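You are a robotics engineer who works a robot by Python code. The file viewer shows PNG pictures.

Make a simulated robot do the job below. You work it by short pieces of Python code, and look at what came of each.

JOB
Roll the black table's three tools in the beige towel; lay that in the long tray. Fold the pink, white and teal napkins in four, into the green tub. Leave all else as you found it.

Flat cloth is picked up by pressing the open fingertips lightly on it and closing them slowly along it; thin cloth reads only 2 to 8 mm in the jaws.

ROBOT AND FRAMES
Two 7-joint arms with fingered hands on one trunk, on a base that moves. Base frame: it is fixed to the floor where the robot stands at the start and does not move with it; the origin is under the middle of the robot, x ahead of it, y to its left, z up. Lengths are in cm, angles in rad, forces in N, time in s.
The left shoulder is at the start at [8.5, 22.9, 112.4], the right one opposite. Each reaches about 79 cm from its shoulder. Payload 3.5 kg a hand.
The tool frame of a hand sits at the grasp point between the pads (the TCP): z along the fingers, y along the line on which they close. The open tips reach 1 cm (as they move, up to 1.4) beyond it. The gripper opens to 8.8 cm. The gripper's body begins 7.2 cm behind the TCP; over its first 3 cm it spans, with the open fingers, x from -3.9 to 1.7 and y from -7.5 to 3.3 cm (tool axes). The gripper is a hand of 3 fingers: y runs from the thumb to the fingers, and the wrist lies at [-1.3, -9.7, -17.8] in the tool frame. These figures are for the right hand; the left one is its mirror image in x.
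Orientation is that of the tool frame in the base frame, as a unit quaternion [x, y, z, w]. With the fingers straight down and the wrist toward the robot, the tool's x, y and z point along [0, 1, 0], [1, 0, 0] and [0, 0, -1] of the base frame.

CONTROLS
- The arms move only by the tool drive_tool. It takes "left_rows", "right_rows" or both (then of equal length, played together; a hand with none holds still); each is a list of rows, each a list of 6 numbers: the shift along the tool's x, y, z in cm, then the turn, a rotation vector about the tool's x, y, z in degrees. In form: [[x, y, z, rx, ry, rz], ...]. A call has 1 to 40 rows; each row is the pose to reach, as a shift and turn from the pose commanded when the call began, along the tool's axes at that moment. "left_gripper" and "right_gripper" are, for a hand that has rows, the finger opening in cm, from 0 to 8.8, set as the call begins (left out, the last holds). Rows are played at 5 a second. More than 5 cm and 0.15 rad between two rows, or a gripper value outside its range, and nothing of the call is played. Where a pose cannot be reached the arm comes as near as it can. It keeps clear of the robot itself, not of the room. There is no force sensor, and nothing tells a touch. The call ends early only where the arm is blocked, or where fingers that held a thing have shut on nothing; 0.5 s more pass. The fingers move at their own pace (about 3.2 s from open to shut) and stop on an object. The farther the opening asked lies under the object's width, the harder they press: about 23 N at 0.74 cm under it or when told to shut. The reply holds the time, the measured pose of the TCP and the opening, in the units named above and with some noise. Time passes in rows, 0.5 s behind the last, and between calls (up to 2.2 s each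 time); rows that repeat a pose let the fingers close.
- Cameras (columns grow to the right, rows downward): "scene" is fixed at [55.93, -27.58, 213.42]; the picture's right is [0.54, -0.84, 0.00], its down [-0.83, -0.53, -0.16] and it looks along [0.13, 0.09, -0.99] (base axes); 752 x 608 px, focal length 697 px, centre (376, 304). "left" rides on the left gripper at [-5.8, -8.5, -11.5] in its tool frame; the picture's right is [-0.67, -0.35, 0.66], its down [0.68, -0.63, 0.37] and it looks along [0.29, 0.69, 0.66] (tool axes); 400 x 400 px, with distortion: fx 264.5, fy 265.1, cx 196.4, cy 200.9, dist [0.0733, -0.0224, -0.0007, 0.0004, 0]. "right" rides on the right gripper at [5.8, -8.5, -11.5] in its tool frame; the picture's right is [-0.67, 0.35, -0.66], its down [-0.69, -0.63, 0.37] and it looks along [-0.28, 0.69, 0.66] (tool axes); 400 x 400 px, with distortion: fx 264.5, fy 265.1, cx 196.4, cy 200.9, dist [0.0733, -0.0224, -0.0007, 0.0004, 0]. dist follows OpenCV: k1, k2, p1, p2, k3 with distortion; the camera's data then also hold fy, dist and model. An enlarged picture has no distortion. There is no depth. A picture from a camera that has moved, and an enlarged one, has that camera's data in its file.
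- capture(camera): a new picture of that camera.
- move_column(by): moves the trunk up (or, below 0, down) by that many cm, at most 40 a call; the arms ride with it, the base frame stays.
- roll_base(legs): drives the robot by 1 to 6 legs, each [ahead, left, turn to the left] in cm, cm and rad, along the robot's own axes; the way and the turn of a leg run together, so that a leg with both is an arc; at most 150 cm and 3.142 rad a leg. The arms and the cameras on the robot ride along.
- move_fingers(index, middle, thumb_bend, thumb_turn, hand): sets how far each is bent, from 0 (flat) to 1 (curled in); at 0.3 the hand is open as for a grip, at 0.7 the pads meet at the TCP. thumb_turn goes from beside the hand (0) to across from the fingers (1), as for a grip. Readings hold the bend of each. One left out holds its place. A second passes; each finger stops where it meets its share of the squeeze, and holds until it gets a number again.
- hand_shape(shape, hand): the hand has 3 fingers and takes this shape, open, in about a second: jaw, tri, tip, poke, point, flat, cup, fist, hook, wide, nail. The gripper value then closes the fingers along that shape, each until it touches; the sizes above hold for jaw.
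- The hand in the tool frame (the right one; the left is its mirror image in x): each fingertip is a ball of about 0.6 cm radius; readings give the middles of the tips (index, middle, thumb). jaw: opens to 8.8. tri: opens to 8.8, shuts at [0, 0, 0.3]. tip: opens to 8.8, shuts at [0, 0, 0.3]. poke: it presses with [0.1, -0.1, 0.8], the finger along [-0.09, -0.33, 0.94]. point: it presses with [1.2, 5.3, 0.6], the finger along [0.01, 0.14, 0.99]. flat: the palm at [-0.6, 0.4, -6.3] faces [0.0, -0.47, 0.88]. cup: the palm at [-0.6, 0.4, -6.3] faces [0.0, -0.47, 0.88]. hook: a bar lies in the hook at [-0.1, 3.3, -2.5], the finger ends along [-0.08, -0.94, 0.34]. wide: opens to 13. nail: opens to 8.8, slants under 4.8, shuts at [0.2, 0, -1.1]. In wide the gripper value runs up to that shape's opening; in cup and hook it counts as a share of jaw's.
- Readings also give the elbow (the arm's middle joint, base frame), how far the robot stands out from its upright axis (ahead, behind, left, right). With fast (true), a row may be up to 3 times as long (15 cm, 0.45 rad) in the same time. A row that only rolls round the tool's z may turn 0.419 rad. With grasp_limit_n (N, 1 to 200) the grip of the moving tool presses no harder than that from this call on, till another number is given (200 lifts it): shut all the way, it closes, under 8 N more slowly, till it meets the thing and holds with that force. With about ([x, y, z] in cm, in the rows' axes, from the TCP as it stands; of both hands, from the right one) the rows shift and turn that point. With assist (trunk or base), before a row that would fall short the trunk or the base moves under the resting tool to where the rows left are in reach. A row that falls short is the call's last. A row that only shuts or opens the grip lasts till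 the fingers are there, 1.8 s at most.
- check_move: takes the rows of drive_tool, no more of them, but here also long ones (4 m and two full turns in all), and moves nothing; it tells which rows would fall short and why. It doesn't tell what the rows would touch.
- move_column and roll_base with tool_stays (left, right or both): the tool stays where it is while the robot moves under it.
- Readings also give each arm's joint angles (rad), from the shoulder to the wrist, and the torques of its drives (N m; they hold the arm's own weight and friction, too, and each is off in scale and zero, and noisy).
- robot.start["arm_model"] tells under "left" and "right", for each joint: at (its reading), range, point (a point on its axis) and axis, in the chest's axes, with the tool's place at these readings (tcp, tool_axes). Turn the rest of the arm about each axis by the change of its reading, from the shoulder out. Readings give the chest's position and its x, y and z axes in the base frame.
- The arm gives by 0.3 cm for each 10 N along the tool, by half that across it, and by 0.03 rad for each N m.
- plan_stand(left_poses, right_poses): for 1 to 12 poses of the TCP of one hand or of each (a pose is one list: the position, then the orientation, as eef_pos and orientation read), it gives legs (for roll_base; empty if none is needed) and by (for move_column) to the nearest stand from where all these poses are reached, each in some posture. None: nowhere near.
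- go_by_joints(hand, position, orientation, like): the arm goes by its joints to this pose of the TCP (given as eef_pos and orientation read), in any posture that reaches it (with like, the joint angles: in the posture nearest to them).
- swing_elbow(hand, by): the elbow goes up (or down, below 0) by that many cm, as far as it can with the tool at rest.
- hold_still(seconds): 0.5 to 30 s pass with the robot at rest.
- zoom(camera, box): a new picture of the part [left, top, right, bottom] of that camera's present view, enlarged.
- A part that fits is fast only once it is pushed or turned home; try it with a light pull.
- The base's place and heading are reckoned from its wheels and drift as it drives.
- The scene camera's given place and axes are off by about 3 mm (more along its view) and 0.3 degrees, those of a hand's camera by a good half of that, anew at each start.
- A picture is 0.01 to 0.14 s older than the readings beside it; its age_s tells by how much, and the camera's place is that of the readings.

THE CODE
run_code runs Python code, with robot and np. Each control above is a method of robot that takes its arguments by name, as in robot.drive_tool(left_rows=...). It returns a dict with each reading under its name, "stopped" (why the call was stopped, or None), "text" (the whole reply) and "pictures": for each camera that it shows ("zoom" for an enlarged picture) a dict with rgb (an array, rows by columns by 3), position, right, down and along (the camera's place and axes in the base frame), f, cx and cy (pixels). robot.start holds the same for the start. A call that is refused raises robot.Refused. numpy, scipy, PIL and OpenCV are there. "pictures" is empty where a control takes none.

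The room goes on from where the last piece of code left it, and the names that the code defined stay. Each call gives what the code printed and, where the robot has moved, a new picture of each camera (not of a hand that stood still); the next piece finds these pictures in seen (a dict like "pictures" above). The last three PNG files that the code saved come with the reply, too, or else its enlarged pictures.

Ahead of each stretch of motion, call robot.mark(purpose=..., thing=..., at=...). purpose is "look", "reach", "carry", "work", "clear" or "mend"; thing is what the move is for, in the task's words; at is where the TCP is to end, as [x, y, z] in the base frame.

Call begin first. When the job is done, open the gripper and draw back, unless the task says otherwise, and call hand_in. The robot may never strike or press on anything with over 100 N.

Request:
begin()

```text
The code runs in /workdir/runs/start0.
time_s: 0.0
left_eef_pos: [48.13, 3.53, 140.68]
left_orientation: [0.708, 0.706, -0.001, -0.001]
left_gripper_width: 8.76
left_shape: jaw
left_bend: [0.3, 0.3, 0.3, 0.97]
left_fingertips: [[-0.45, 4.91, 0.17], [0.85, 5.01, 0.35], [-0.07, -5.07, 0.12]]
left_joint angles: [2.731, 0.555, -1.344, 0.609, 2.611, -2.426, 1.595]
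left_joint torques: [9.74, 3.52, 1.46, -2.03, -0.28, 0.02, 0.13]
left_elbow: [25.2, 19.41, 137.4]
right_eef_pos: [47.66, -33.34, 143.59]
right_orientation: [0.708, 0.707, -0.001, 0.0]
right_gripper_width: 8.76
right_shape: jaw
right_bend: [0.3, 0.3, 0.3, 0.97]
right_fingertips: [[0.51, 4.91, 0.23], [-0.9, 4.91, 0.32], [-0.06, -5.0, 0.08]]
right_joint angles: [2.695, 1.018, -1.257, 0.504, 2.569, -2.677, 1.19]
right_joint torques: [9.58, -1.25, 2.05, 1.04, 0.0, 0.14, 0.03]
right_elbow: [23.6, -33.2, 136.5]
trunk travel left (down, up): [-17.7, 27.8]
robot x, y, heading: [-0.08, -0.5, 0.0]
stands out: [54.0, 23.0, 29.0, 41.0]
chest position: [3.47, -0.11, 109.68]
chest axes: [[0.9787, 0.0002, -0.2055], [0.0, 1.0, 0.001], [0.2055, -0.0009, 0.9787]]
at 0 s; pictures: scene, right, left
```

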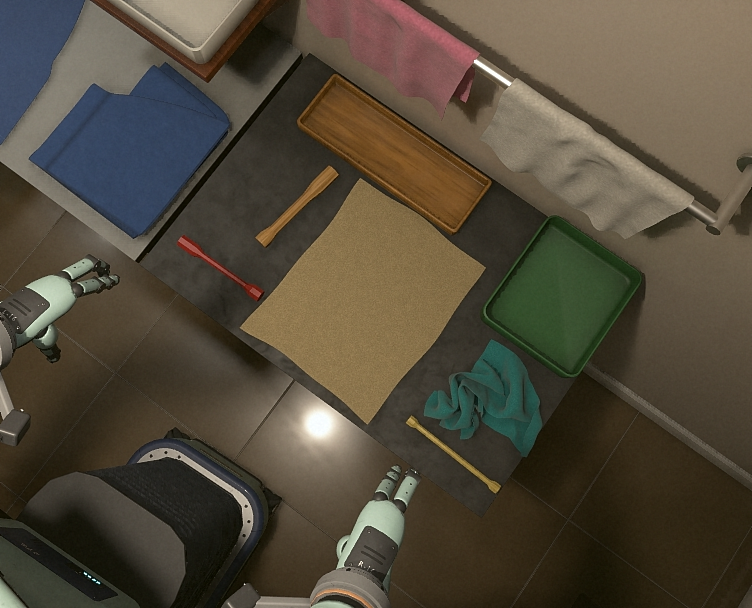

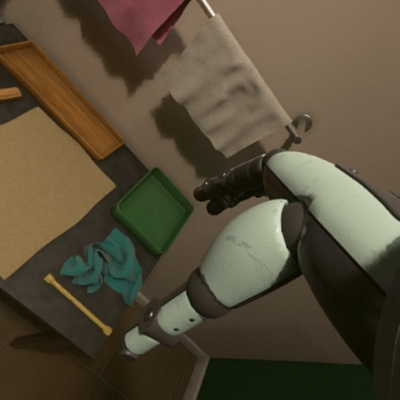

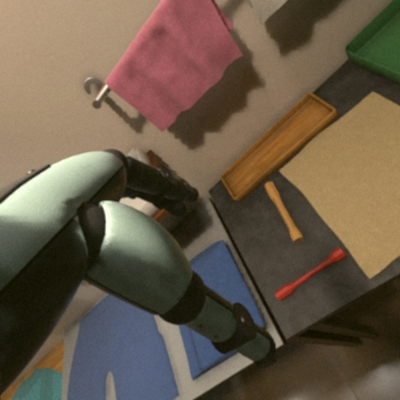

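```python
import numpy as np, cv2, json
from PIL import Image
S=robot.start
print(S.keys())
print(S['text'])
for k,v in S['pictures'].items():
    print(k,{a:(b if a!='rgb' else b.shape) for a,b in v.items()})
print(S['arm_model'])
z1=robot.zoom(camera='scene',box=[280,0,752,300])
z2=robot.zoom(camera='scene',box=[380,200,680,530])
z3=robot.zoom(camera='scene',box=[130,40,520,440])
```

```text
dict_keys(['stopped', 'text', 'time_s', 'left_eef_pos', 'left_orientation', 'left_gripper_width', 'left_shape', 'left_bend', 'left_fingertips', 'left_joint angles', 'left_joint torques', 'left_elbow', 'right_eef_pos', 'right_orientation', 'right_gripper_width', 'right_shape', 'right_bend', 'right_fingertips', 'right_joint angles', 'right_joint torques', 'right_elbow', 'trunk travel left (down, up)', 'robot x, y, heading', 'stands out', 'chest position', 'chest axes', 'pictures', 'arm_model'])
time_s: 0.0
left_eef_pos: [48.13, 3.53, 140.68]
left_orientation: [0.708, 0.706, -0.001, -0.001]
left_gripper_width: 8.76
left_shape: jaw
left_bend: [0.3, 0.3, 0.3, 0.97]
left_fingertips: [[-0.45, 4.91, 0.17], [0.85, 5.01, 0.35], [-0.07, -5.07, 0.12]]
left_joint angles: [2.731, 0.555, -1.344, 0.609, 2.611, -2.426, 1.595]
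left_joint torques: [9.74, 3.52, 1.46, -2.03, -0.28, 0.02, 0.13]
left_elbow: [25.2, 19.41, 137.4]
right_eef_pos: [47.66, -33.34, 143.59]
right_orientation: [0.708, 0.707, -0.001, 0.0]
right_gripper_width: 8.76
right_shape: jaw
right_bend: [0.3, 0.3, 0.3, 0.97]
right_fingertips: [[0.51, 4.91, 0.23], [-0.9, 4.91, 0.32], [-0.06, -5.0, 0.08]]
right_joint angles: [2.695, 1.018, -1.257, 0.504, 2.569, -2.677, 1.19]
right_joint torques: [9.58, -1.25, 2.05, 1.04, 0.0, 0.14, 0.03]
right_elbow: [23.6, -33.2, 136.5]
trunk travel left (down, up): [-17.7, 27.8]
robot x, y, heading: [-0.08, -0.5, 0.0]
stands out: [54.0, 23.0, 29.0, 41.0]
chest position: [3.47, -0.11, 109.68]
chest axes: [[0.9787, 0.0002, -0.2055], [0.0, 1.0, 0.001], [0.2055, -0.0009, 0.9787]]
scene {'position': array([ 55.93, -27.58, 213.42]), 'right': array([ 0.5405, -0.8414,  0.    ]), 'down': array([-0.8305, -0.5335, -0.1599]), 'along': array([ 0.1346,  0.0864, -0.9871]), 'f': 697.0, 'cx': 376.0, 'cy': 304.0, 'age_s': 0.041, 'rgb': (608, 752, 3)}
right {'position': array([ 39.18, -27.61, 155.08]), 'right': array([ 0.3505, -0.6682,  0.6563]), 'down': array([-0.6303, -0.6866, -0.3624]), 'along': array([ 0.6927, -0.2867, -0.6617]), 'f': 264.5, 'cx': 196.4, 'cy': 200.9, 'fy': 265.1, 'dist': array([ 0.0733, -0.0224, -0.0007,  0.0004,  0.    ]), 'model': 'radial', 'age_s': 0.032, 'rgb': (400, 400, 3)}
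left {'position': array([ 39.62,  -2.24, 152.21]), 'right': array([-0.351 , -0.6708, -0.6533]), 'down': array([-0.6307,  0.6851, -0.3645]), 'along': array([ 0.6922,  0.2841, -0.6634]), 'f': 264.5, 'cx': 196.4, 'cy': 200.9, 'fy': 265.1, 'dist': array([ 0.0733, -0.0224, -0.0007,  0.0004,  0.    ]), 'model': 'radial', 'age_s': 0.038, 'rgb': (400, 400, 3)}
{'left': {'at': [2.73179, 0.55519, -1.34355, 0.60947, 2.61066, -2.42636, 1.59575], 'range': [[-1.15192, 2.96706], [-0.40143, 2.56563], [-2.56563, 2.56563], [0.03491, 2.51327], [-2.86234, 2.86234], [-2.86234, 2.86234], [-3.00197, 3.00197]], 'point': [[3.62, 17.41, 0.05], [4.41, 23.02, 3.69], [7.86, 22.84, 12.04], [15.61, 19.54, 31.58], [18.8, 16.5, 40.1], [23.69, 5.12, 55.08], [27.83, 5.11, 51.47]], 'axis': [[0.0008, -0.9556, -0.2946], [-0.9184, -0.1172, 0.3778], [-0.3825, 0.0203, -0.9237], [0.9175, -0.1095, -0.3824], [-0.2513, 0.5855, -0.7708], [-0.946, 0.0224, -0.3234], [-0.7535, 0.0025, 0.6575]], 'slides': [False, False, False, False, False, False, False], 'tcp': [36.83, 3.8, 39.68], 'tool_axes': [[0.0016, 1.0, -0.002], [0.9786, -0.0011, 0.206], [0.206, -0.0023, -0.9785]]}, 'right': {'at': [2.69444, 1.01718, -1.25681, 0.50492, 2.56843, -2.67786, 1.19084], 'range': [[-1.15192, 2.96706], [-0.40143, 2.56563], [-2.56563, 2.56563], [0.03491, 2.51327], [-2.86234, 2.86234], [-2.86234, 2.86234], [-3.00197, 3.00197]], 'point': [[3.62, -17.2, 0.08], [4.46, -22.81, 3.71], [7.38, -26.66, 11.34], [14.16, -33.08, 30.46], [17.18, -35.39, 39.27], [22.59, -34.26, 57.9], [26.73, -34.28, 54.29]], 'axis': [[-0.0012, -0.9551, 0.2964], [0.903, -0.1283, -0.41], [0.323, -0.4263, 0.845], [-0.9463, -0.1545, 0.2838], [0.2781, 0.0581, 0.9588], [0.9049, -0.3217, 0.2787], [0.7539, -0.0034, -0.657]], 'slides': [False, False, False, False, False, False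, False], 'tcp': [35.74, -33.07, 42.5], 'tool_axes': [[0.0017, 1.0, -0.0032], [0.9784, -0.001, 0.2067], [0.2067, -0.0035, -0.9784]]}}
at 0 s; pictures: 002_zoom.png, 003_zoom.png, 004_zoom.png
```

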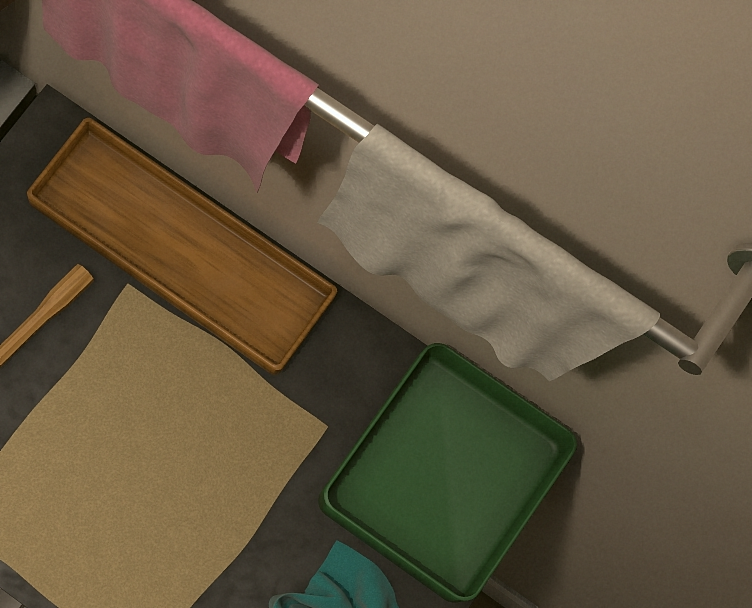

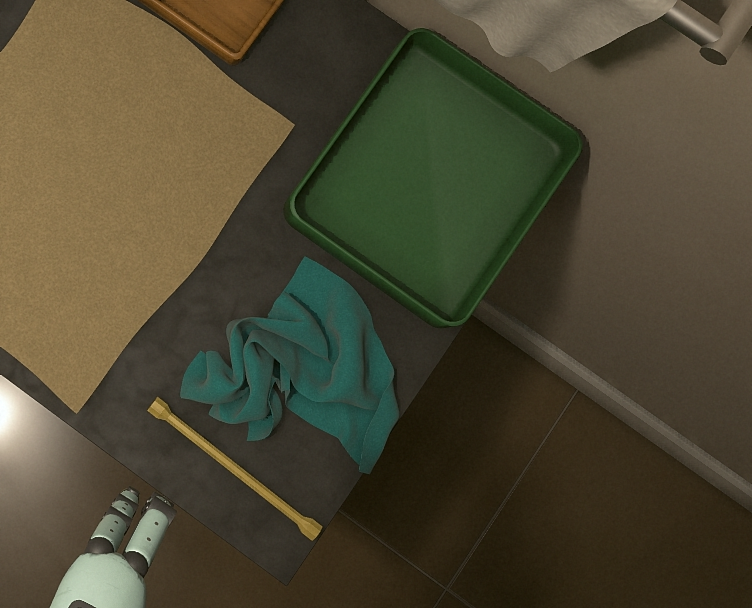

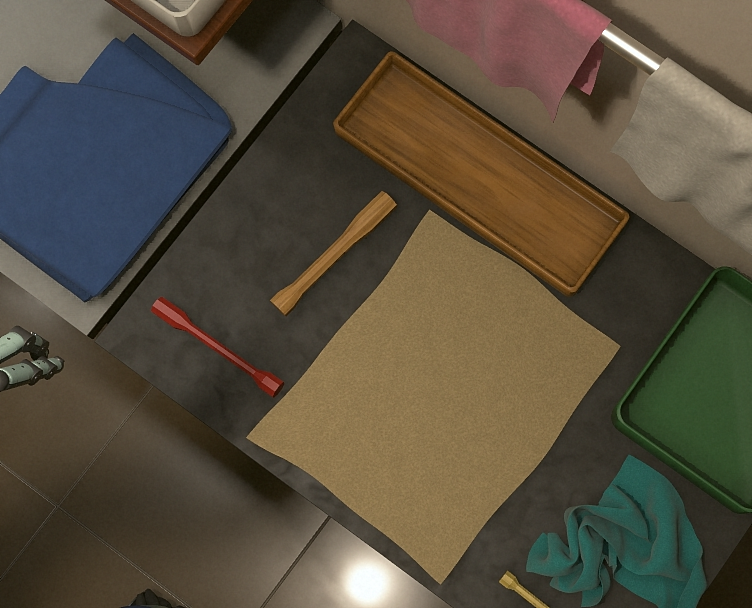

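```python
from scipy.spatial.transform import Rotation as Rot, Slerp
def ray(P,u,v):
    if 'dist' in P and P.get('dist') is not None and np.any(P['dist']):
        K=np.array([[P['f'],0,P['cx']],[0,P.get('fy',P['f']),P['cy']],[0,0,1.]])
        x,y=cv2.undistortPoints(np.array([[[u,v]]],float),K,np.array(P['dist'],float))[0,0]
    else:
        x=(u-P['cx'])/P['f']; y=(v-P['cy'])/P.get('fy',P['f'])
    d=x*np.array(P['right'])+y*np.array(P['down'])+np.array(P['along'])
    return np.array(P['position'],float),d/np.linalg.norm(d)
def onz(P,u,v,z):
    o,d=ray(P,u,v); return o+d*(z-o[2])/d[2]
def onx(P,u,v,x):
    o,d=ray(P,u,v); return o+d*(x-o[0])/d[0]
def tri(*obs):
    A=np.zeros((3,3));b=np.zeros(3);rs=[]
    for P,u,v in obs:
        o,d=ray(P,u,v);M=np.eye(3)-np.outer(d,d);A+=M;b+=M@o;rs.append((o,M))
    p=np.linalg.solve(A,b)
    return p.round(2),[round(float(np.linalg.norm(M@(p-o))),2) for o,M in rs]
def proj(P,p):
    p=np.atleast_2d(np.array(p,float))-np.array(P['position'])
    c=np.stack([p@np.array(P['right']),p@np.array(P['down']),p@np.array(P['along'])],1)
    x=c[:,0]/c[:,2];y=c[:,1]/c[:,2]
    if 'dist' in P and P.get('dist') is not None and np.any(P['dist']):
        k1,k2,p1,p2,k3=P['dist'];r2=x*x+y*y;s=1+k1*r2+k2*r2*r2
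        x,y=x*s+2*p1*x*y+p2*(r2+2*x*x),y*s+p1*(r2+2*y*y)+2*p2*x*y
    return np.stack([P['f']*x+P['cx'],P.get('fy',P['f'])*y+P['cy']],1)
def topdown(P,z,xr=(35,110),yr=(-80,40),s=8,name=None,grid=True):
    xs=np.arange(xr[1],xr[0],-1/s);ys=np.arange(yr[1],yr[0],-1/s)
    X,Y=np.meshgrid(xs,ys,indexing='ij')
    uv=proj(P,np.stack([X.ravel(),Y.ravel(),np.full(X.size,z)],1)).astype(np.float32)
    im=cv2.remap(np.ascontiguousarray(P['rgb']),uv[:,0].reshape(X.shape),uv[:,1].reshape(X.shape),cv2.INTER_CUBIC)
    if grid:
        im=im.copy()
        ov=im.copy()
        for x in range(int(np.ceil(xr[0]/5)*5),int(xr[1])+1,5):
            r=int(round((xr[1]-x)*s));cv2.line(ov,(0,r),(im.shape[1],r),(255,255,255),1)
        for y in range(int(np.ceil(yr[0]/5)*5),int(yr[1])+1,5):
            c=int(round((yr[1]-y)*s));cv2.line(ov,(c,0),(c,im.shape[0]),(255,255,255),1)
        im=cv2.addWeighted(im,0.85,ov,0.15,0)
        for x in range(int(np.ceil(xr[0]/5)*5),int(xr[1])+1,5):
            r=int(round((xr[1]-x)*s));cv2.putText(im,str(x),(2,r+4),0,0.38,(255,255,0),1)
        for y in range(int(np.ceil(yr[0]/5)*5),int(yr[1])+1,5):
            c=int(round((yr[1]-y)*s));cv2.putText(im,str(y),(c-12,12),0,0.38,(255,255,0),1)
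    if name: Image.fromarray(im).save(name)
    return im
P0=S['pictures']
zr=robot.zoom(camera='right',box=[0,130,220,350])['pictures']['zoom']
zl=robot.zoom(camera='left',box=[190,90,400,340])['pictures']['zoom']
zr2=robot.zoom(camera='right',box=[90,0,330,180])['pictures']['zoom']
print({a:(b if a!='rgb' else b.shape) for a,b in zr.items()})
```

```text
{'position': array([ 39.18, -27.61, 155.08]), 'right': array([ 0.3505, -0.6682,  0.6563]), 'down': array([-0.6303, -0.6866, -0.3624]), 'along': array([ 0.6927, -0.2867, -0.6617]), 'f': 489.4, 'cx': 354.1, 'cy': 129.9, 'age_s': 0.032, 'rgb': (400, 400, 3)}
at 0 s; pictures: 005_zoom.png, 006_zoom.png, 007_zoom.png
```

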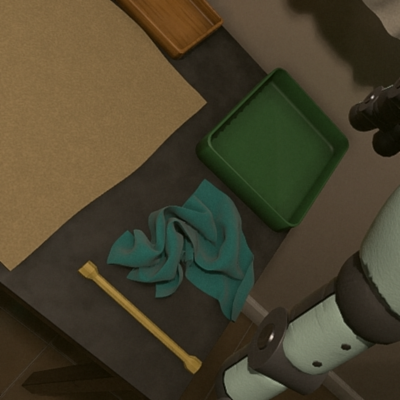

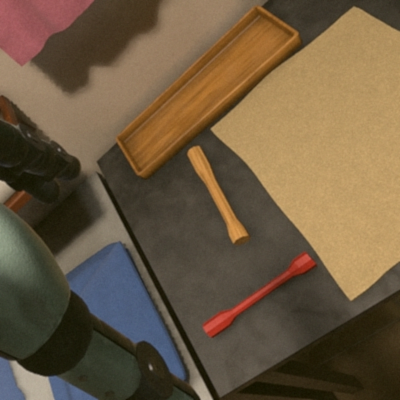

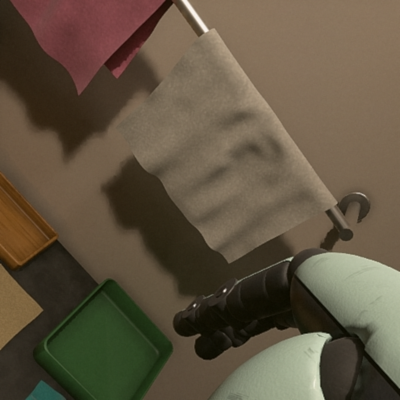

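```python
Z1=z1['pictures']['zoom'];Z2=z2['pictures']['zoom'];Z3=z3['pictures']['zoom']
print('towel FR',tri((Z3,620,346),(zr,207,103),(zl,354,6)))
print('towel NR',tri((Z3,441,584),(zr,10,270)))
print('towel FL',tri((Z3,430,210),(zl,211,129)))
print('towel NL',tri((Z3,247,437),(zl,351,300)))
print('table FL',tri((Z3,352,20),(zl,97,162)))
print('table NR',tri((Z2,288,585),(P0['right'],92,358)))
print('rail end',tri((Z1,690,366),(zr2,347,234)))
print('white top R',tri((Z1,659,315),(zr2,338,201)))
print('white top L',tri((Z1,376,124),(zr2,214,28)))
print('white bot R',tri((Z1,552,381),(zr2,230,263)))
print('white bot L',tri((Z1,319,222),(zr2,114,127)))
print('pink bot R',tri((Z1,258,192),(zr2,79,95)))
print('pink back bot R',tri((Z1,296,163),(zr2,118,78)))
print('wall mount',tri((Z1,742,262),(zr2,355,207)))
print('tub FL',tri((Z2,420,30),(zr,280,69)))
print('tub FR',tri((Z2,582,140),(zr,348,143)))
print('tub NR',tri((Z2,455,324),(zr,290,228)))
print('tub NL',tri((Z2,290,212),(zr,207,139)))
print('tray NR',tri((Z3,575,292),(zr,178,53),(zl,299,36)))
print('tray FR',tri((Z3,629,213),(zr,222,20),(zl,258,6)))
print('tray FL',tri((Z3,391,52),(zl,117,139)))
print('tray NL',tri((Z3,334,126),(zl,141,176)))
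print('yellow',tri((Z2,158,408),(zr,88,269)),tri((Z2,312,530),(zr,194,365)))
print('red',tri((Z3,160,307),(zl,209,329)),tri((Z3,277,388),(zl,310,260)))
print('wood',tri((Z3,388,199),(zl,195,151)),tri((Z3,279,307),(zl,240,238)))
print('teal corner',tri((Z2,305,257),(zr,204,178)),tri((Z2,366,473),(zr,234,321)),tri((Z2,248,441),(zr,156,297)),tri((Z2,181,398),(zr,107,263)))
```

```text
towel FR (array([ 89.35, -30.86,  87.59]), [1.04, 0.63, 0.43])
towel NR (array([ 54.01, -27.7 ,  86.81]), [0.66, 0.66])
towel FL (array([91.46, -1.76, 87.37]), [0.72, 0.72])
towel NL (array([55.67,  1.1 , 88.55]), [0.69, 0.69])
table FL (array([108.1 ,  20.82,  85.92]), [0.79, 0.79])
table NR (array([ 51.12, -52.79,  87.83]), [0.42, 0.42])
rail end (array([ 94.37, -49.02, 136.19]), [0.46, 0.46])
white top R (array([ 96.02, -45.15, 137.14]), [0.49, 0.49])
white top L (array([ 97.99, -20.55, 136.74]), [0.39, 0.39])
white bot R (array([ 94.83, -44.02, 120.03]), [0.47, 0.47])
white bot L (array([ 96.97, -19.32, 118.84]), [0.36, 0.36])
pink bot R (array([ 96.82, -13.22, 118.06]), [0.5, 0.5])
pink back bot R (array([ 98.66, -15.41, 123.14]), [0.53, 0.53])
wall mount (array([103.11, -48.97, 136.29]), [0.98, 0.98])
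tub FL (array([103.64, -35.96,  90.88]), [0.63, 0.63])
tub FR (array([102.25, -54.74,  91.43]), [0.69, 0.69])
tub NR (array([ 80.33, -53.44,  90.61]), [0.68, 0.68])
tub NL (array([ 80.89, -34.32,  92.42]), [0.43, 0.43])
tray NR (array([ 91.85, -22.51,  88.67]), [0.78, 0.24, 0.55])
tray FR (array([103.61, -23.16,  89.13]), [1.1, 0.29, 0.85])
tray FL (array([106.03,  13.31,  88.52]), [0.77, 0.77])
tray NL (array([93.94, 13.84, 88.51]), [0.81, 0.81])
yellow (array([ 58.53, -33.99,  88.38]), [0.68, 0.68]) (array([ 56.59, -51.84,  89.84]), [0.57, 0.57])
red (array([63.41, 19.16, 87.76]), [0.63, 0.63]) (array([62.53,  1.43, 88.25]), [0.72, 0.72])
wood (array([89.55,  3.03, 88.37]), [0.83, 0.83]) (array([70.97,  6.67, 88.88]), [0.65, 0.65])
teal corner (array([ 78.9 , -38.33,  87.06]), [0.59, 0.59]) (array([ 63.79, -53.43,  90.05]), [0.61, 0.61]) (array([ 60.42, -42.7 ,  89.3 ]), [0.63, 0.63]) (array([ 60.54, -35.35,  87.82]), [0.66, 0.66])
at 0 s; pictures: none, as the robot has not moved
```

```python
topdown(P0['scene'],87.2,xr=(40,115),yr=(-70,45),s=9,name='td.png')
Image.fromarray(np.hstack([cv2.resize(P0['left']['rgb'],(800,800),interpolation=cv2.INTER_CUBIC),cv2.resize(P0['right']['rgb'],(800,800),interpolation=cv2.INTER_CUBIC)])).save('hands.png')
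```

```text
at 0 s; pictures: td.png, hands.png
```

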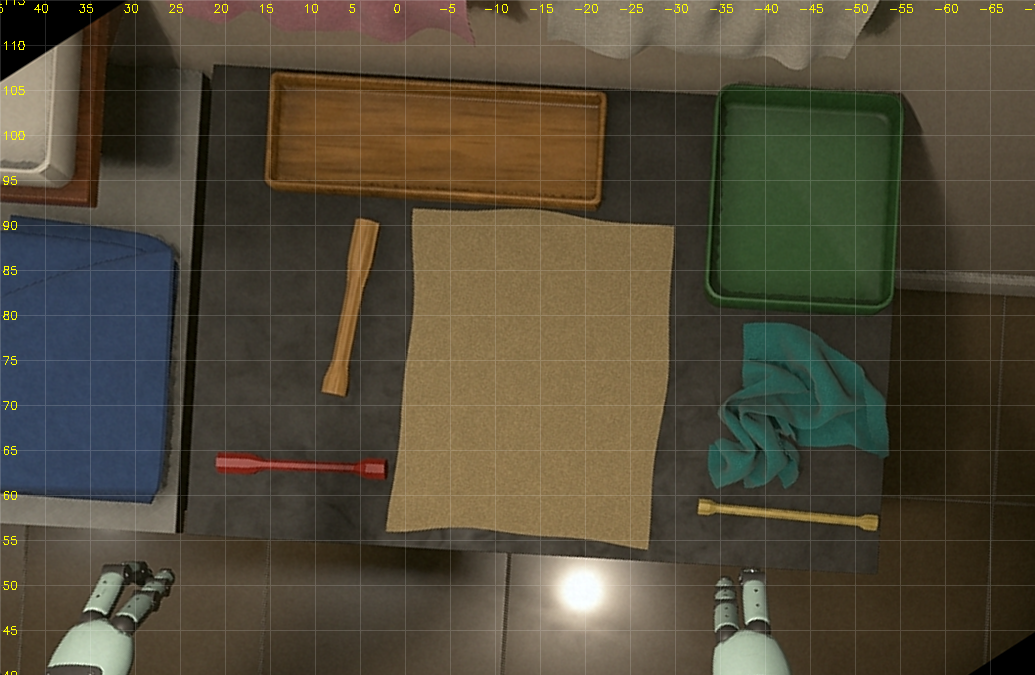

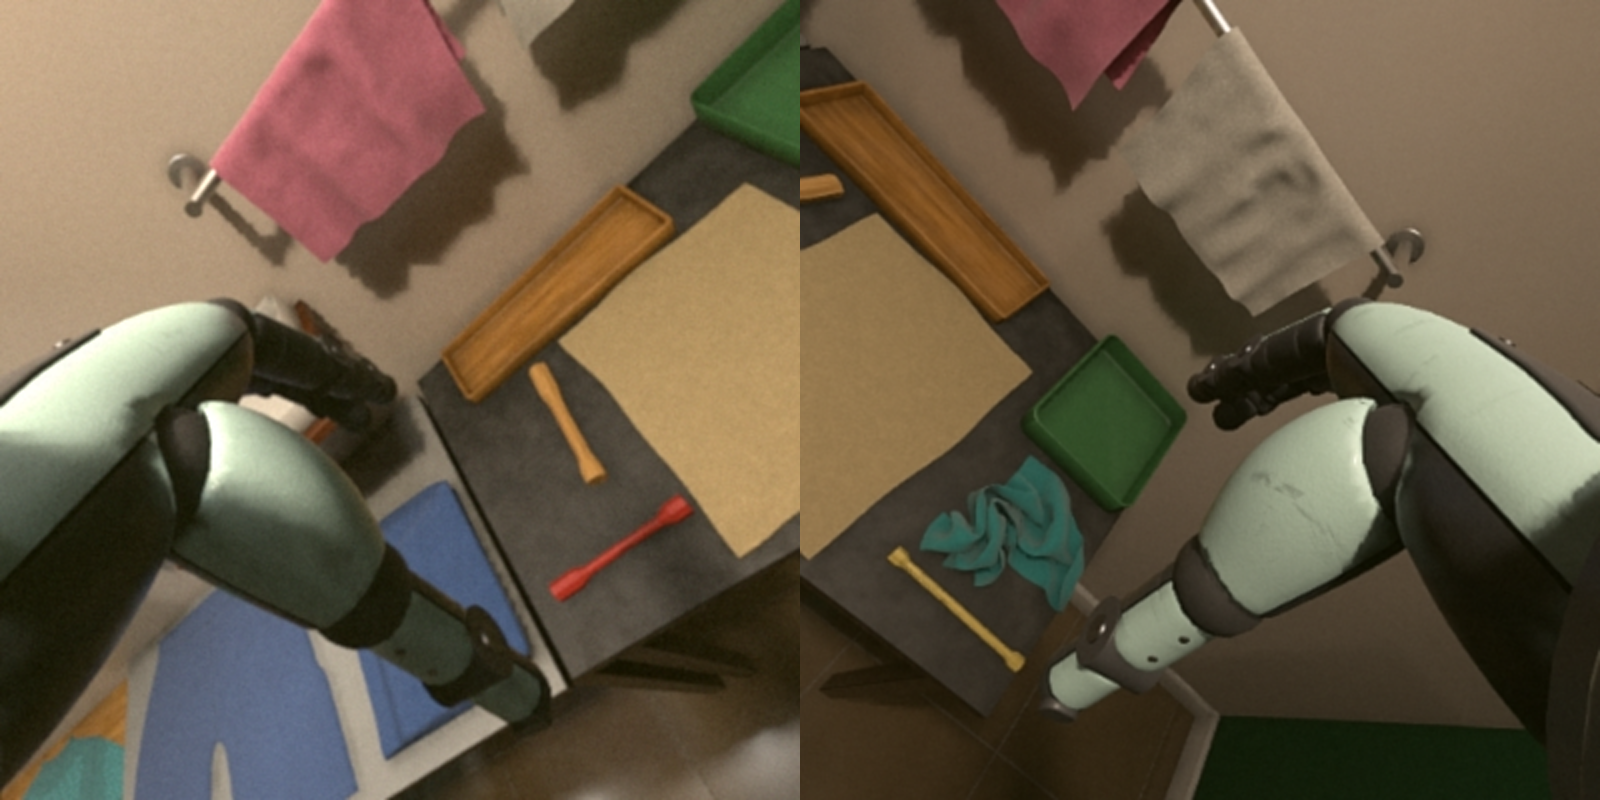

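```python
zl2=robot.zoom(camera='left',box=[0,280,120,400])['pictures']['zoom']
zl3=robot.zoom(camera='left',box=[70,0,270,200])['pictures']['zoom']
z4=robot.zoom(camera='scene',box=[410,325,560,470])['pictures']['zoom']
print(onz(P0['left'],45,385,87),onz(P0['left'],60,345,87))
```

```text
[ 94.92933155 130.07554283  87.        ] [105.60652033 118.72137466  87.        ]
at 0 s; pictures: 008_zoom.png, 009_zoom.png, 010_zoom.png
```

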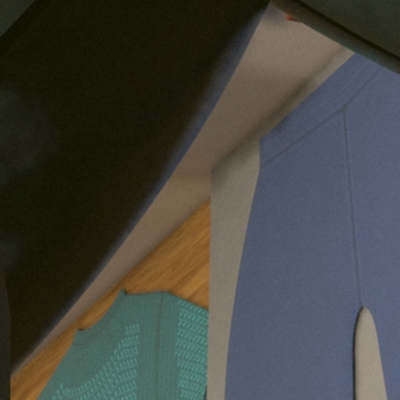

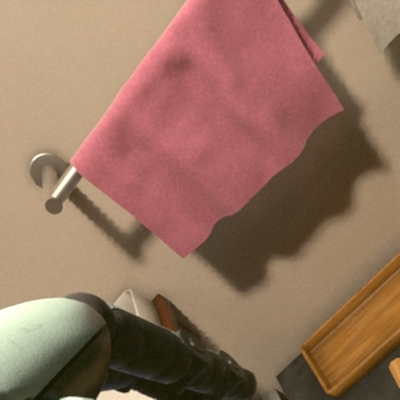

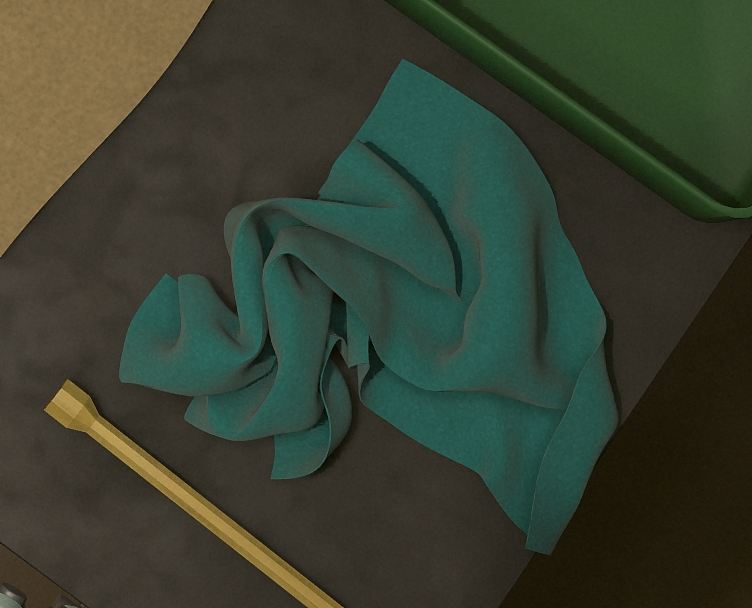

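```python
from scipy.optimize import least_squares
def corr(P,c,tool=None):
    # c: 3 shift (cm), 3 rot (rad), in camera axes
    A=np.stack([P['right'],P['down'],P['along']],1).astype(float)
    U,_,Vt=np.linalg.svd(A);A=U@Vt
    A2=A@Rot.from_rotvec(c[3:]).as_matrix()
    Q=dict(P);Q['position']=np.array(P['position'])+A@c[:3];Q['right'],Q['down'],Q['along']=A2.T
    return Q
OBS=[ # (on table plane?, [(cam,P,u,v)...])
(1,[('scene',Z3,620,346),('right',zr,207,103),('left',zl,354,6)]),
(1,[('scene',Z3,441,584),('right',zr,10,270)]),
(1,[('scene',Z3,430,210),('left',zl,211,129)]),
(1,[('scene',Z3,247,437),('left',zl,351,300)]),
(1,[('scene',Z2,305,257),('right',zr,204,178)]),
(0,[('scene',Z1,690,366),('right',zr2,347,234)]),
(0,[('scene',Z1,552,381),('right',zr2,230,263)]),
(0,[('scene',Z1,376,124),('right',zr2,214,28)]),
(0,[('scene',Z1,258,192),('right',zr2,79,95),('left',zl3,344,110)]),
(0,[('scene',Z1,296,163),('right',zr2,118,78),('left',zl3,323,59)]),
(0,[('scene',Z2,158,408),('right',zr,88,269)]),
(0,[('scene',Z3,160,307),('left',zl,209,329)]),
(0,[('scene',Z3,277,388),('left',zl,310,260)]),
(0,[('scene',Z3,388,199),('left',zl,195,151)]),
(0,[('scene',Z3,279,307),('left',zl,240,238)]),
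]
CAMS=['scene','left','right']
def BA(OBS,extra=None):
    X0=[tri(*[(P,u,v) for c,P,u,v in o])[0] for _,o in OBS]
    def res(x):
        C={c:x[6*i:6*i+6] for i,c in enumerate(CAMS)};zt=x[18];X=x[19:].reshape(-1,3);r=[]
        for (pl,o),p in zip(OBS,X):
            for c,P,u,v in o: r+=list((proj(corr(P,C[c]),p)[0]-[u,v])/1.2)
            if pl: r.append((p[2]-zt)/0.15)
        for c in CAMS:
            s=1 if c=='scene' else 0.6
            r+=list(C[c][:3]/(np.array([.3,.3,.5])*s))+list(C[c][3:]/(0.0052*s))
        if extra: r+=extra(C,zt)
        return np.array(r)
    sol=least_squares(res,np.r_[np.zeros(18),87,np.ravel(X0)],loss='soft_l1',f_scale=2)
    cov=np.linalg.inv(sol.jac.T@sol.jac)
    return {c:sol.x[6*i:6*i+6] for i,c in enumerate(CAMS)},sol.x[18],np.sqrt(cov[18,18]),sol.x[19:].reshape(-1,3),sol
CAL,zt,sz,X,sol=BA(OBS)
np.set_printoptions(precision=3,suppress=True,linewidth=150)
print(CAL,zt,sz,np.sqrt(np.mean(sol.fun**2)));print(X)
def pose(r,h): return np.array(r[h+'_eef_pos'],float),Rot.from_quat(r[h+'_orientation'])
zt1=robot.zoom(camera='scene',box=[350,440,450,540])['pictures']['zoom']
zt2=robot.zoom(camera='scene',box=[20,240,150,370])['pictures']['zoom']
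ims=[]
for h,Z in (('right',zt1),('left',zt2)):
    p,R=pose(S,h);im=Z['rgb'].copy()
    T=p+R.apply(S[h+'_fingertips'])
    for u,v in proj(Z,T): cv2.circle(im,(int(u),int(v)),int(Z['f']*0.6/70),(255,0,0),1)
    for u,v in proj(corr(Z,CAL['scene']),T): cv2.circle(im,(int(u),int(v)),int(Z['f']*0.6/70),(0,255,0),1)
    ims.append(im)
Image.fromarray(np.hstack(ims)).save('tips.png')
for z in (20,30,40,87,100): print(z,onz(P0['scene'],228,468,z),onz(P0['scene'],215,500,z))
```

```text
{'scene': array([ 0.054,  0.028, -0.079, -0.007,  0.006, -0.001]), 'left': array([-0.007, -0.041,  0.031,  0.001, -0.002,  0.001]), 'right': array([-0.055,  0.002, -0.067,  0.   , -0.001, -0.   ])} 87.26910944138382 0.8667841680615609 0.38551429922676067
[[ 89.409 -31.208  87.278]
 [ 53.733 -28.238  87.28 ]
 [ 91.354  -2.311  87.266]
 [ 55.7     0.716  87.269]
 [ 78.613 -38.874  87.253]
 [ 94.4   -49.396 136.093]
 [ 94.761 -44.462 119.93 ]
 [ 97.642 -20.894 136.8  ]
 [ 96.181 -13.751 118.47 ]
 [ 98.343 -15.707 123.052]
 [ 58.314 -34.524  88.289]
 [ 63.088  18.266  88.561]
 [ 62.556   0.988  87.452]
 [ 89.408   2.511  88.356]
 [ 70.846   6.115  88.786]]
20 [22.789 -1.243 20.   ] [13.989 -3.079 20.   ]
30 [24.502 -2.604 30.   ] [16.158 -4.346 30.   ]
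40 [26.215 -3.966 40.   ] [18.326 -5.613 40.   ]
87 [ 34.269 -10.366  87.   ] [ 28.517 -11.566  87.   ]
100 [ 36.496 -12.136 100.   ] [ 31.336 -13.213 100.   ]
at 0 s; pictures: tips.png
```

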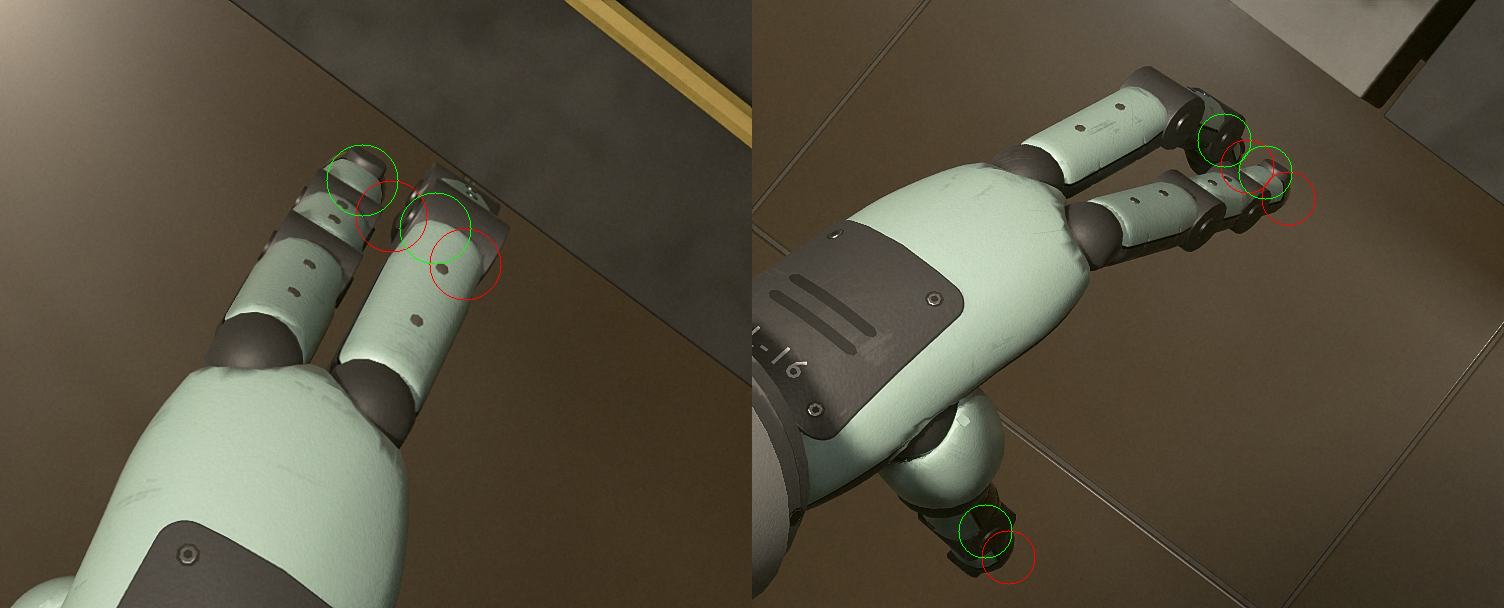

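```python
R0=Rot.from_matrix(np.array([[0,1,0],[1,0,0],[0,0,-1.]]).T)
def ori(yaw=0,pitch=0,lean=0):
    # pitch: about tool closing-normal (+ = wrist forward, fingers point back); lean: about closing axis; yaw about vertical
    return Rot.from_euler('z',yaw,degrees=True)*Rot.from_euler('y',pitch,degrees=True)*Rot.from_euler('x',lean,degrees=True)*R0
def P7(p,R): return [float(a) for a in p]+[float(a) for a in R.as_quat()]
AM=S['arm_model']
def fk(h,q,chest=None):
    m=AM[h];R=np.eye(3);t=np.zeros(3);pts=[];axs=[]
    for i in range(7):
        a=np.array(m['axis'][i]);a=a/np.linalg.norm(a);p=np.array(m['point'][i])
        pts.append(R@p+t);axs.append(R@a)
        Ri=Rot.from_rotvec(a*(q[i]-m['at'][i])).as_matrix()
        t=R@(p-Ri@p)+t;R=R@Ri
    tcp=R@np.array(m['tcp'])+t;A=R@np.array(m['tool_axes']).T
    pts=np.array(pts);axs=np.array(axs)
    if chest is not None:
        cp,cA=chest;return cA@tcp+cp,cA@A,pts@cA.T+cp,axs@cA.T
    return tcp,A,pts,axs
def chest_of(r): return np.array(r['chest position'],float),np.array(r['chest axes'],float).T
def ik(h,p,R,chest,q0,it=60):
    q=np.array(q0,float);rg=np.array(AM[h]['range']);Rm=R.as_matrix()
    for k in range(it):
        t,A,pts,axs=fk(h,q,chest)
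        e=np.r_[np.array(p)-t,20*Rot.from_matrix(Rm@A.T).as_rotvec()]
        if np.linalg.norm(e)<0.03:break
        J=np.vstack([np.cross(axs,t-pts).T,20*axs.T])
        dq=J.T@np.linalg.solve(J@J.T+4*np.eye(6),e);n=np.abs(dq).max()
        q=np.clip(q+dq*min(1,0.3/n),rg[:,0]+.03,rg[:,1]-.03)
    return q,np.linalg.norm(e),pts
print(fk('left',S['left_joint angles'],chest_of(S))[2])
def ps(L,Rr):
    kw={}
    if L: kw['left_poses']=[P7(p,R) for p,R in L]
    if Rr: kw['right_poses']=[P7(p,R) for p,R in Rr]
    try: print(robot.plan_stand(**kw)['text'])
    except Exception as e: print('ERR',e)
ps([((63,10,88.5),ori()),((80,4.3,88.7),ori(-90)),((56,-6,88),ori()),((85,-6,90),ori(0,30))],[((57.5,-43.5,88.3),ori()),((55,-21,88),ori()),((85,-21,90),ori(0,30))])
ps([((63,10,88.5),ori()),((80,4.3,88.7),ori(-90)),((56,-6,88),ori()),((85,-6,90),ori(0,30)),((99.5,3,91),ori())],[((57.5,-43.5,88.3),ori()),((55,-21,88),ori()),((85,-21,90),ori(0,30)),((99.5,-12,91),ori())])
ps([((99.5,3,91),ori())],[((99.5,-12,91),ori())])
```

```text
[[  7.023  17.301 109.002]
 [  8.546  22.908 112.407]
 [ 13.644  22.72  119.866]
 [ 25.259  19.402 137.384]
 [ 30.141  16.358 145.059]
 [ 38.025   4.97  158.697]
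 [ 41.33    4.964 154.31 ]]
legs: [[37.5, -7.5, 0.0]]
by: 20.0
legs: None
by: None
legs: [[37.5, -7.5, 0.0]]
by: 0.0
at 0 s; pictures: scene
```

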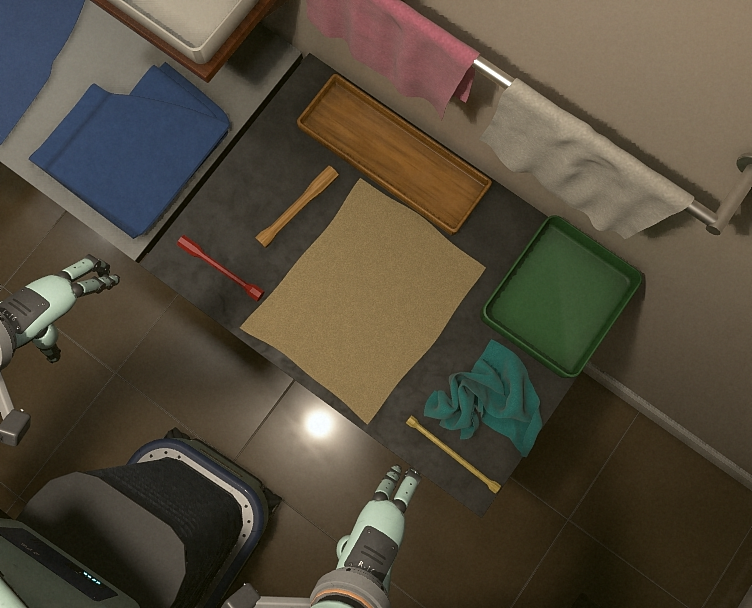

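```python
zb=robot.zoom(camera='scene',box=[0,380,320,608])['pictures']['zoom']
g=lambda im,gm=0.55:(255*(im/255.)**gm).astype(np.uint8)
Image.fromarray(g(zb['rgb'])).save('body.png')
za=robot.zoom(camera='left',box=[260,260,400,400])['pictures']['zoom']
zc=robot.zoom(camera='right',box=[0,270,130,400])['pictures']['zoom']
Image.fromarray(cv2.resize(g(np.hstack([za['rgb'],zc['rgb']]),0.45),None,fx=1.6,fy=1.6)).save('legs.png')
```

```text
at 0 s; pictures: body.png, legs.png
```

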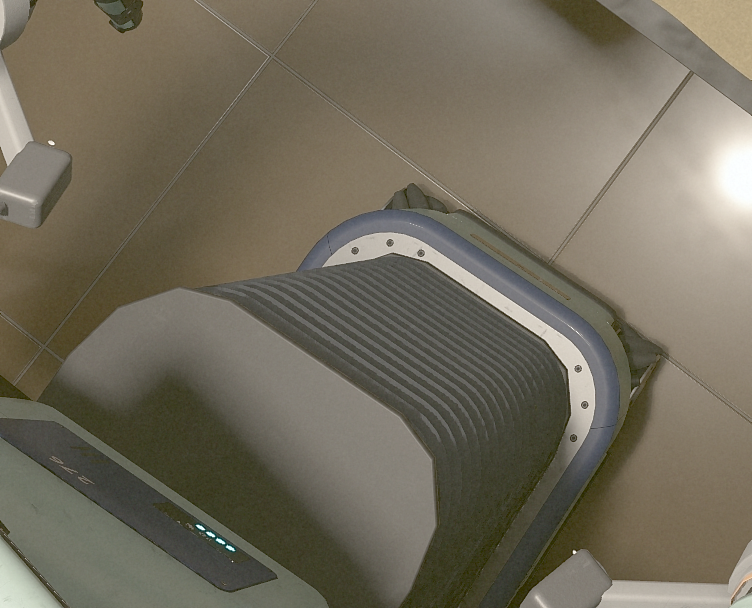

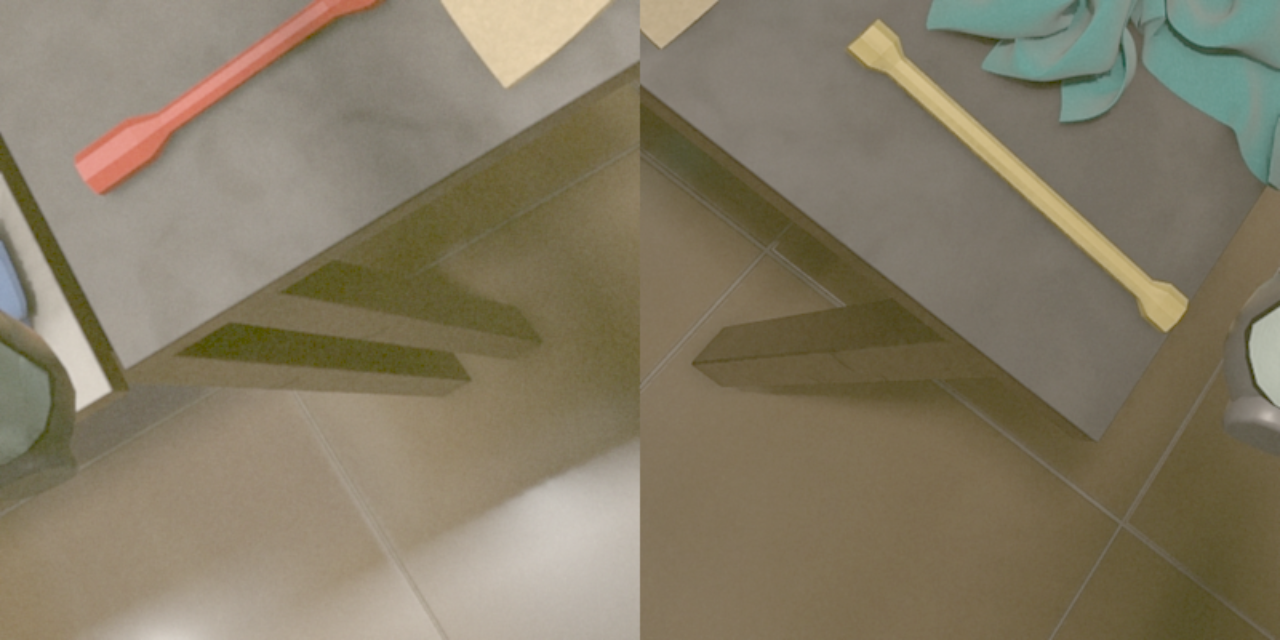

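```python
Zb=corr(zb,CAL['scene'])
for z in (30,50,60,70,80,90): print(z,'plate',onz(Zb,180,289,z),onz(Zb,433,460,z),'| foot',onz(Zb,393,254,z),onz(Zb,568,372,z))
print(onz(Zb,410,185,5),onz(Zb,660,355,5))
rng=np.random.default_rng(0)
def best_ik(h,p,R,chest,n=14):
    rg=np.array(AM[h]['range']);out=[]
    for k in range(n):
        q0=rg[:,0]+(rg[:,1]-rg[:,0])*rng.uniform(.15,.85,7)
        q,e,pts=ik(h,p,R,chest,q0,80)
        if e<0.1: out.append((np.min(np.minimum(q-rg[:,0],rg[:,1]-q)),q,pts[3]))
    out.sort(key=lambda a:-a[0]);return out
def mkchest(x,y,z,b): return np.array([x,y,z]),Rot.from_euler('y',b).as_matrix()
T=[('left',(63,9.5,88.5),ori()),('left',(80,4.3,88.7),ori(-80)),('left',(56,-6,88),ori()),('right',(57.3,-44,88.3),ori()),('right',(85,-21,90),ori(0,0)),('right',(85,-21,90),ori(0,30)),('right',(70,-21,90),ori(0,45)),('right',(99,-12,91),ori(0,-20)),('right',(92,-45,90),ori())]
for ch in (mkchest(28,-14,109.7,.207),mkchest(28,-14,120,.1)):
    print(ch[0])
    for h,p,R in T:
        o=best_ik(h,p,R,ch)
        print(h,p,len(o),(round(o[0][0],2),o[0][1].round(2),o[0][2].round(0)) if o else None)
```

```text
30 plate [ 2.162 27.68  30.   ] [ 2.368 -5.815 30.   ] | foot [17.736 10.338 30.   ] [ 17.747 -12.834  30.   ]
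50 plate [ 8.022 21.65  50.   ] [ 8.206 -8.194 50.   ] | foot [21.898  6.198 50.   ] [ 21.908 -14.448  50.   ]
60 plate [10.952 18.635 60.   ] [11.124 -9.384 60.   ] | foot [23.979  4.128 60.   ] [ 23.989 -15.256  60.   ]
70 plate [13.882 15.619 70.   ] [ 14.043 -10.574  70.   ] | foot [26.061  2.058 70.   ] [ 26.07  -16.063  70.   ]
80 plate [16.812 12.604 80.   ] [ 16.962 -11.764  80.   ] | foot [28.142 -0.013 80.   ] [ 28.15 -16.87  80.  ]
90 plate [19.742  9.589 90.   ] [ 19.881 -12.954  90.   ] | foot [30.223 -2.083 90.   ] [ 30.231 -17.678  90.   ]
[20.58 18.62  5.  ] [ 20.341 -19.207   5.   ]
[ 28.  -14.  109.7]
left (63, 9.5, 88.5) 0 None
left (80, 4.3, 88.7) 8 (np.float64(0.83), array([ 0.97,  0.72, -0.29,  1.52,  2.04, -1.94, -0.14]), array([55., 25., 95.]))
left (56, -6, 88) 0 None
right (57.3, -44, 88.3) 0 None
right (85, -21, 90) 8 (np.float64(0.87), array([ 1.43,  0.71, -1.05,  1.64,  1.32, -1.73,  1.71]), array([ 62., -47., 105.]))
right (85, -21, 90) 8 (np.float64(0.86), array([ 1.56,  0.51, -0.97,  1.04,  1.88, -2.  ,  1.45]), array([ 64., -41., 107.]))
right (70, -21, 90) 7 (np.float64(0.54), array([ 1.59,  0.77, -1.23,  1.63,  2.32, -1.98,  1.84]), array([ 62., -48., 110.]))
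right (99, -12, 91) 10 (np.float64(0.7), array([ 1.65,  0.3 , -1.27,  0.86,  0.87, -1.13,  1.54]), array([ 64., -34., 107.]))
right (92, -45, 90) 10 (np.float64(1.16), array([ 1.04,  0.76, -0.27,  1.34,  1.19, -1.66,  0.82]), array([ 56., -53.,  98.]))
[ 28 -14 120]
left (63, 9.5, 88.5) 5 (np.float64(0.07), array([-0.05,  0.07, -0.02,  2.44,  0.72, -2.02,  0.73]), array([30., 12., 90.]))
left (80, 4.3, 88.7) 12 (np.float64(0.95), array([ 0.8 ,  0.72, -0.54,  1.4 ,  1.91, -1.55, -0.47]), array([ 53.,  26., 104.]))
left (56, -6, 88) 10 (np.float64(0.07), array([-0.4 , -0.28, -0.67,  2.44, -0.08, -1.76,  0.65]), array([21., -0., 93.]))
right (57.3, -44, 88.3) 0 None
right (85, -21, 90) 11 (np.float64(0.98), array([ 1.18,  0.6 , -1.16,  1.53,  1.05, -1.5 ,  1.67]), array([ 60., -47., 110.]))
right (85, -21, 90) 8 (np.float64(0.84), array([ 1.42,  0.44, -1.28,  0.93,  1.82, -1.58,  1.26]), array([ 63., -40., 115.]))
right (70, -21, 90) 6 (np.float64(0.78), array([ 1.43,  0.67, -1.46,  1.54,  2.09, -1.63,  1.63]), array([ 62., -46., 117.]))
right (99, -12, 91) 11 (np.float64(0.32), array([ 1.23, -0.09, -0.4 ,  0.54, -0.03, -0.89,  1.15]), array([ 59., -28., 108.]))
right (92, -45, 90) 11 (np.float64(1.2), array([ 1.06,  0.94, -1.  ,  1.23,  1.25, -1.01,  0.89]), array([ 56., -56., 112.]))
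at 0 s; pictures: none, as the robot has not moved
```

```python
T=[('left',(63,9.5,88.5),ori()),('left',(80,4.3,88.7),ori(-100)),('left',(56,-6,88),ori()),('right',(57.3,-44,88.3),ori()),('right',(55,-23,88),ori()),('right',(66,-23,89),ori(0,-25)),('right',(68,-23,90),ori(0,45)),('right',(88,-24,90),ori(0,0)),('right',(99,-12,91),ori(0,-20)),('left',(99,4,91),ori(0,-20))]
import time
t0=time.time()
for bx in (12,17,22):
  for dz,b in ((5,.17),(12,.12),(20,.05)):
    ch=mkchest(bx+17*np.sin(b),-14,109.7+dz,b)
    row=[]
    for h,p,R in T:
        o=best_ik(h,p,R,ch,5)
        row.append('%.2f'%o[0][0] if o else '----')
    print(bx,dz,' '.join(row))
print(time.time()-t0)
```

```text
12 5 0.43 ---- 0.30 0.27 0.26 0.47 0.20 ---- ---- ----
12 12 0.55 ---- 0.45 0.41 0.38 0.56 0.03 ---- ---- ----
12 20 0.80 ---- 0.67 0.62 0.63 0.83 ---- ---- ---- ----
17 5 0.21 0.51 0.13 0.09 0.07 0.15 0.03 0.93 ---- ----
17 12 0.39 ---- 0.30 0.24 0.26 0.48 ---- 0.49 ---- ----
17 20 0.63 ---- 0.54 0.48 0.33 0.52 0.64 ---- ---- ----
22 5 0.07 1.05 0.04 ---- ---- 0.18 0.56 1.02 ---- 0.95
22 12 0.21 0.47 0.05 0.11 0.11 0.35 0.18 0.27 ---- 0.45
22 20 0.46 ---- 0.03 0.36 0.38 0.61 0.84 0.75 ---- ----
11.870559453964233
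at 0 s; pictures: none, as the robot has not moved
```

```python
def sc(P): return corr(P,CAL['scene'])
def look(xr,yr,z,s=20,name='look.png',gm=0.8,grid=True):
    P=sc(P0['scene'])
    uv=proj(P,[[x,y,z] for x in xr for y in yr])
    box=[max(0,int(uv[:,0].min())-2),max(0,int(uv[:,1].min())-2),min(752,int(uv[:,0].max())+2),min(608,int(uv[:,1].max())+2)]
    Z=sc(robot.zoom(camera='scene',box=box)['pictures']['zoom'])
    Z2_=dict(Z);Z2_['rgb']=g(Z['rgb'],gm)
    im=topdown(Z2_,z,xr,yr,s,name,grid)
    return Z,im
_=look((58,93),(-3,23),88.5,24,'a.png')
_=look((50,65),(-56,-30),88.2,30,'b.png')
```

```text
at 0 s; pictures: a.png, b.png
```

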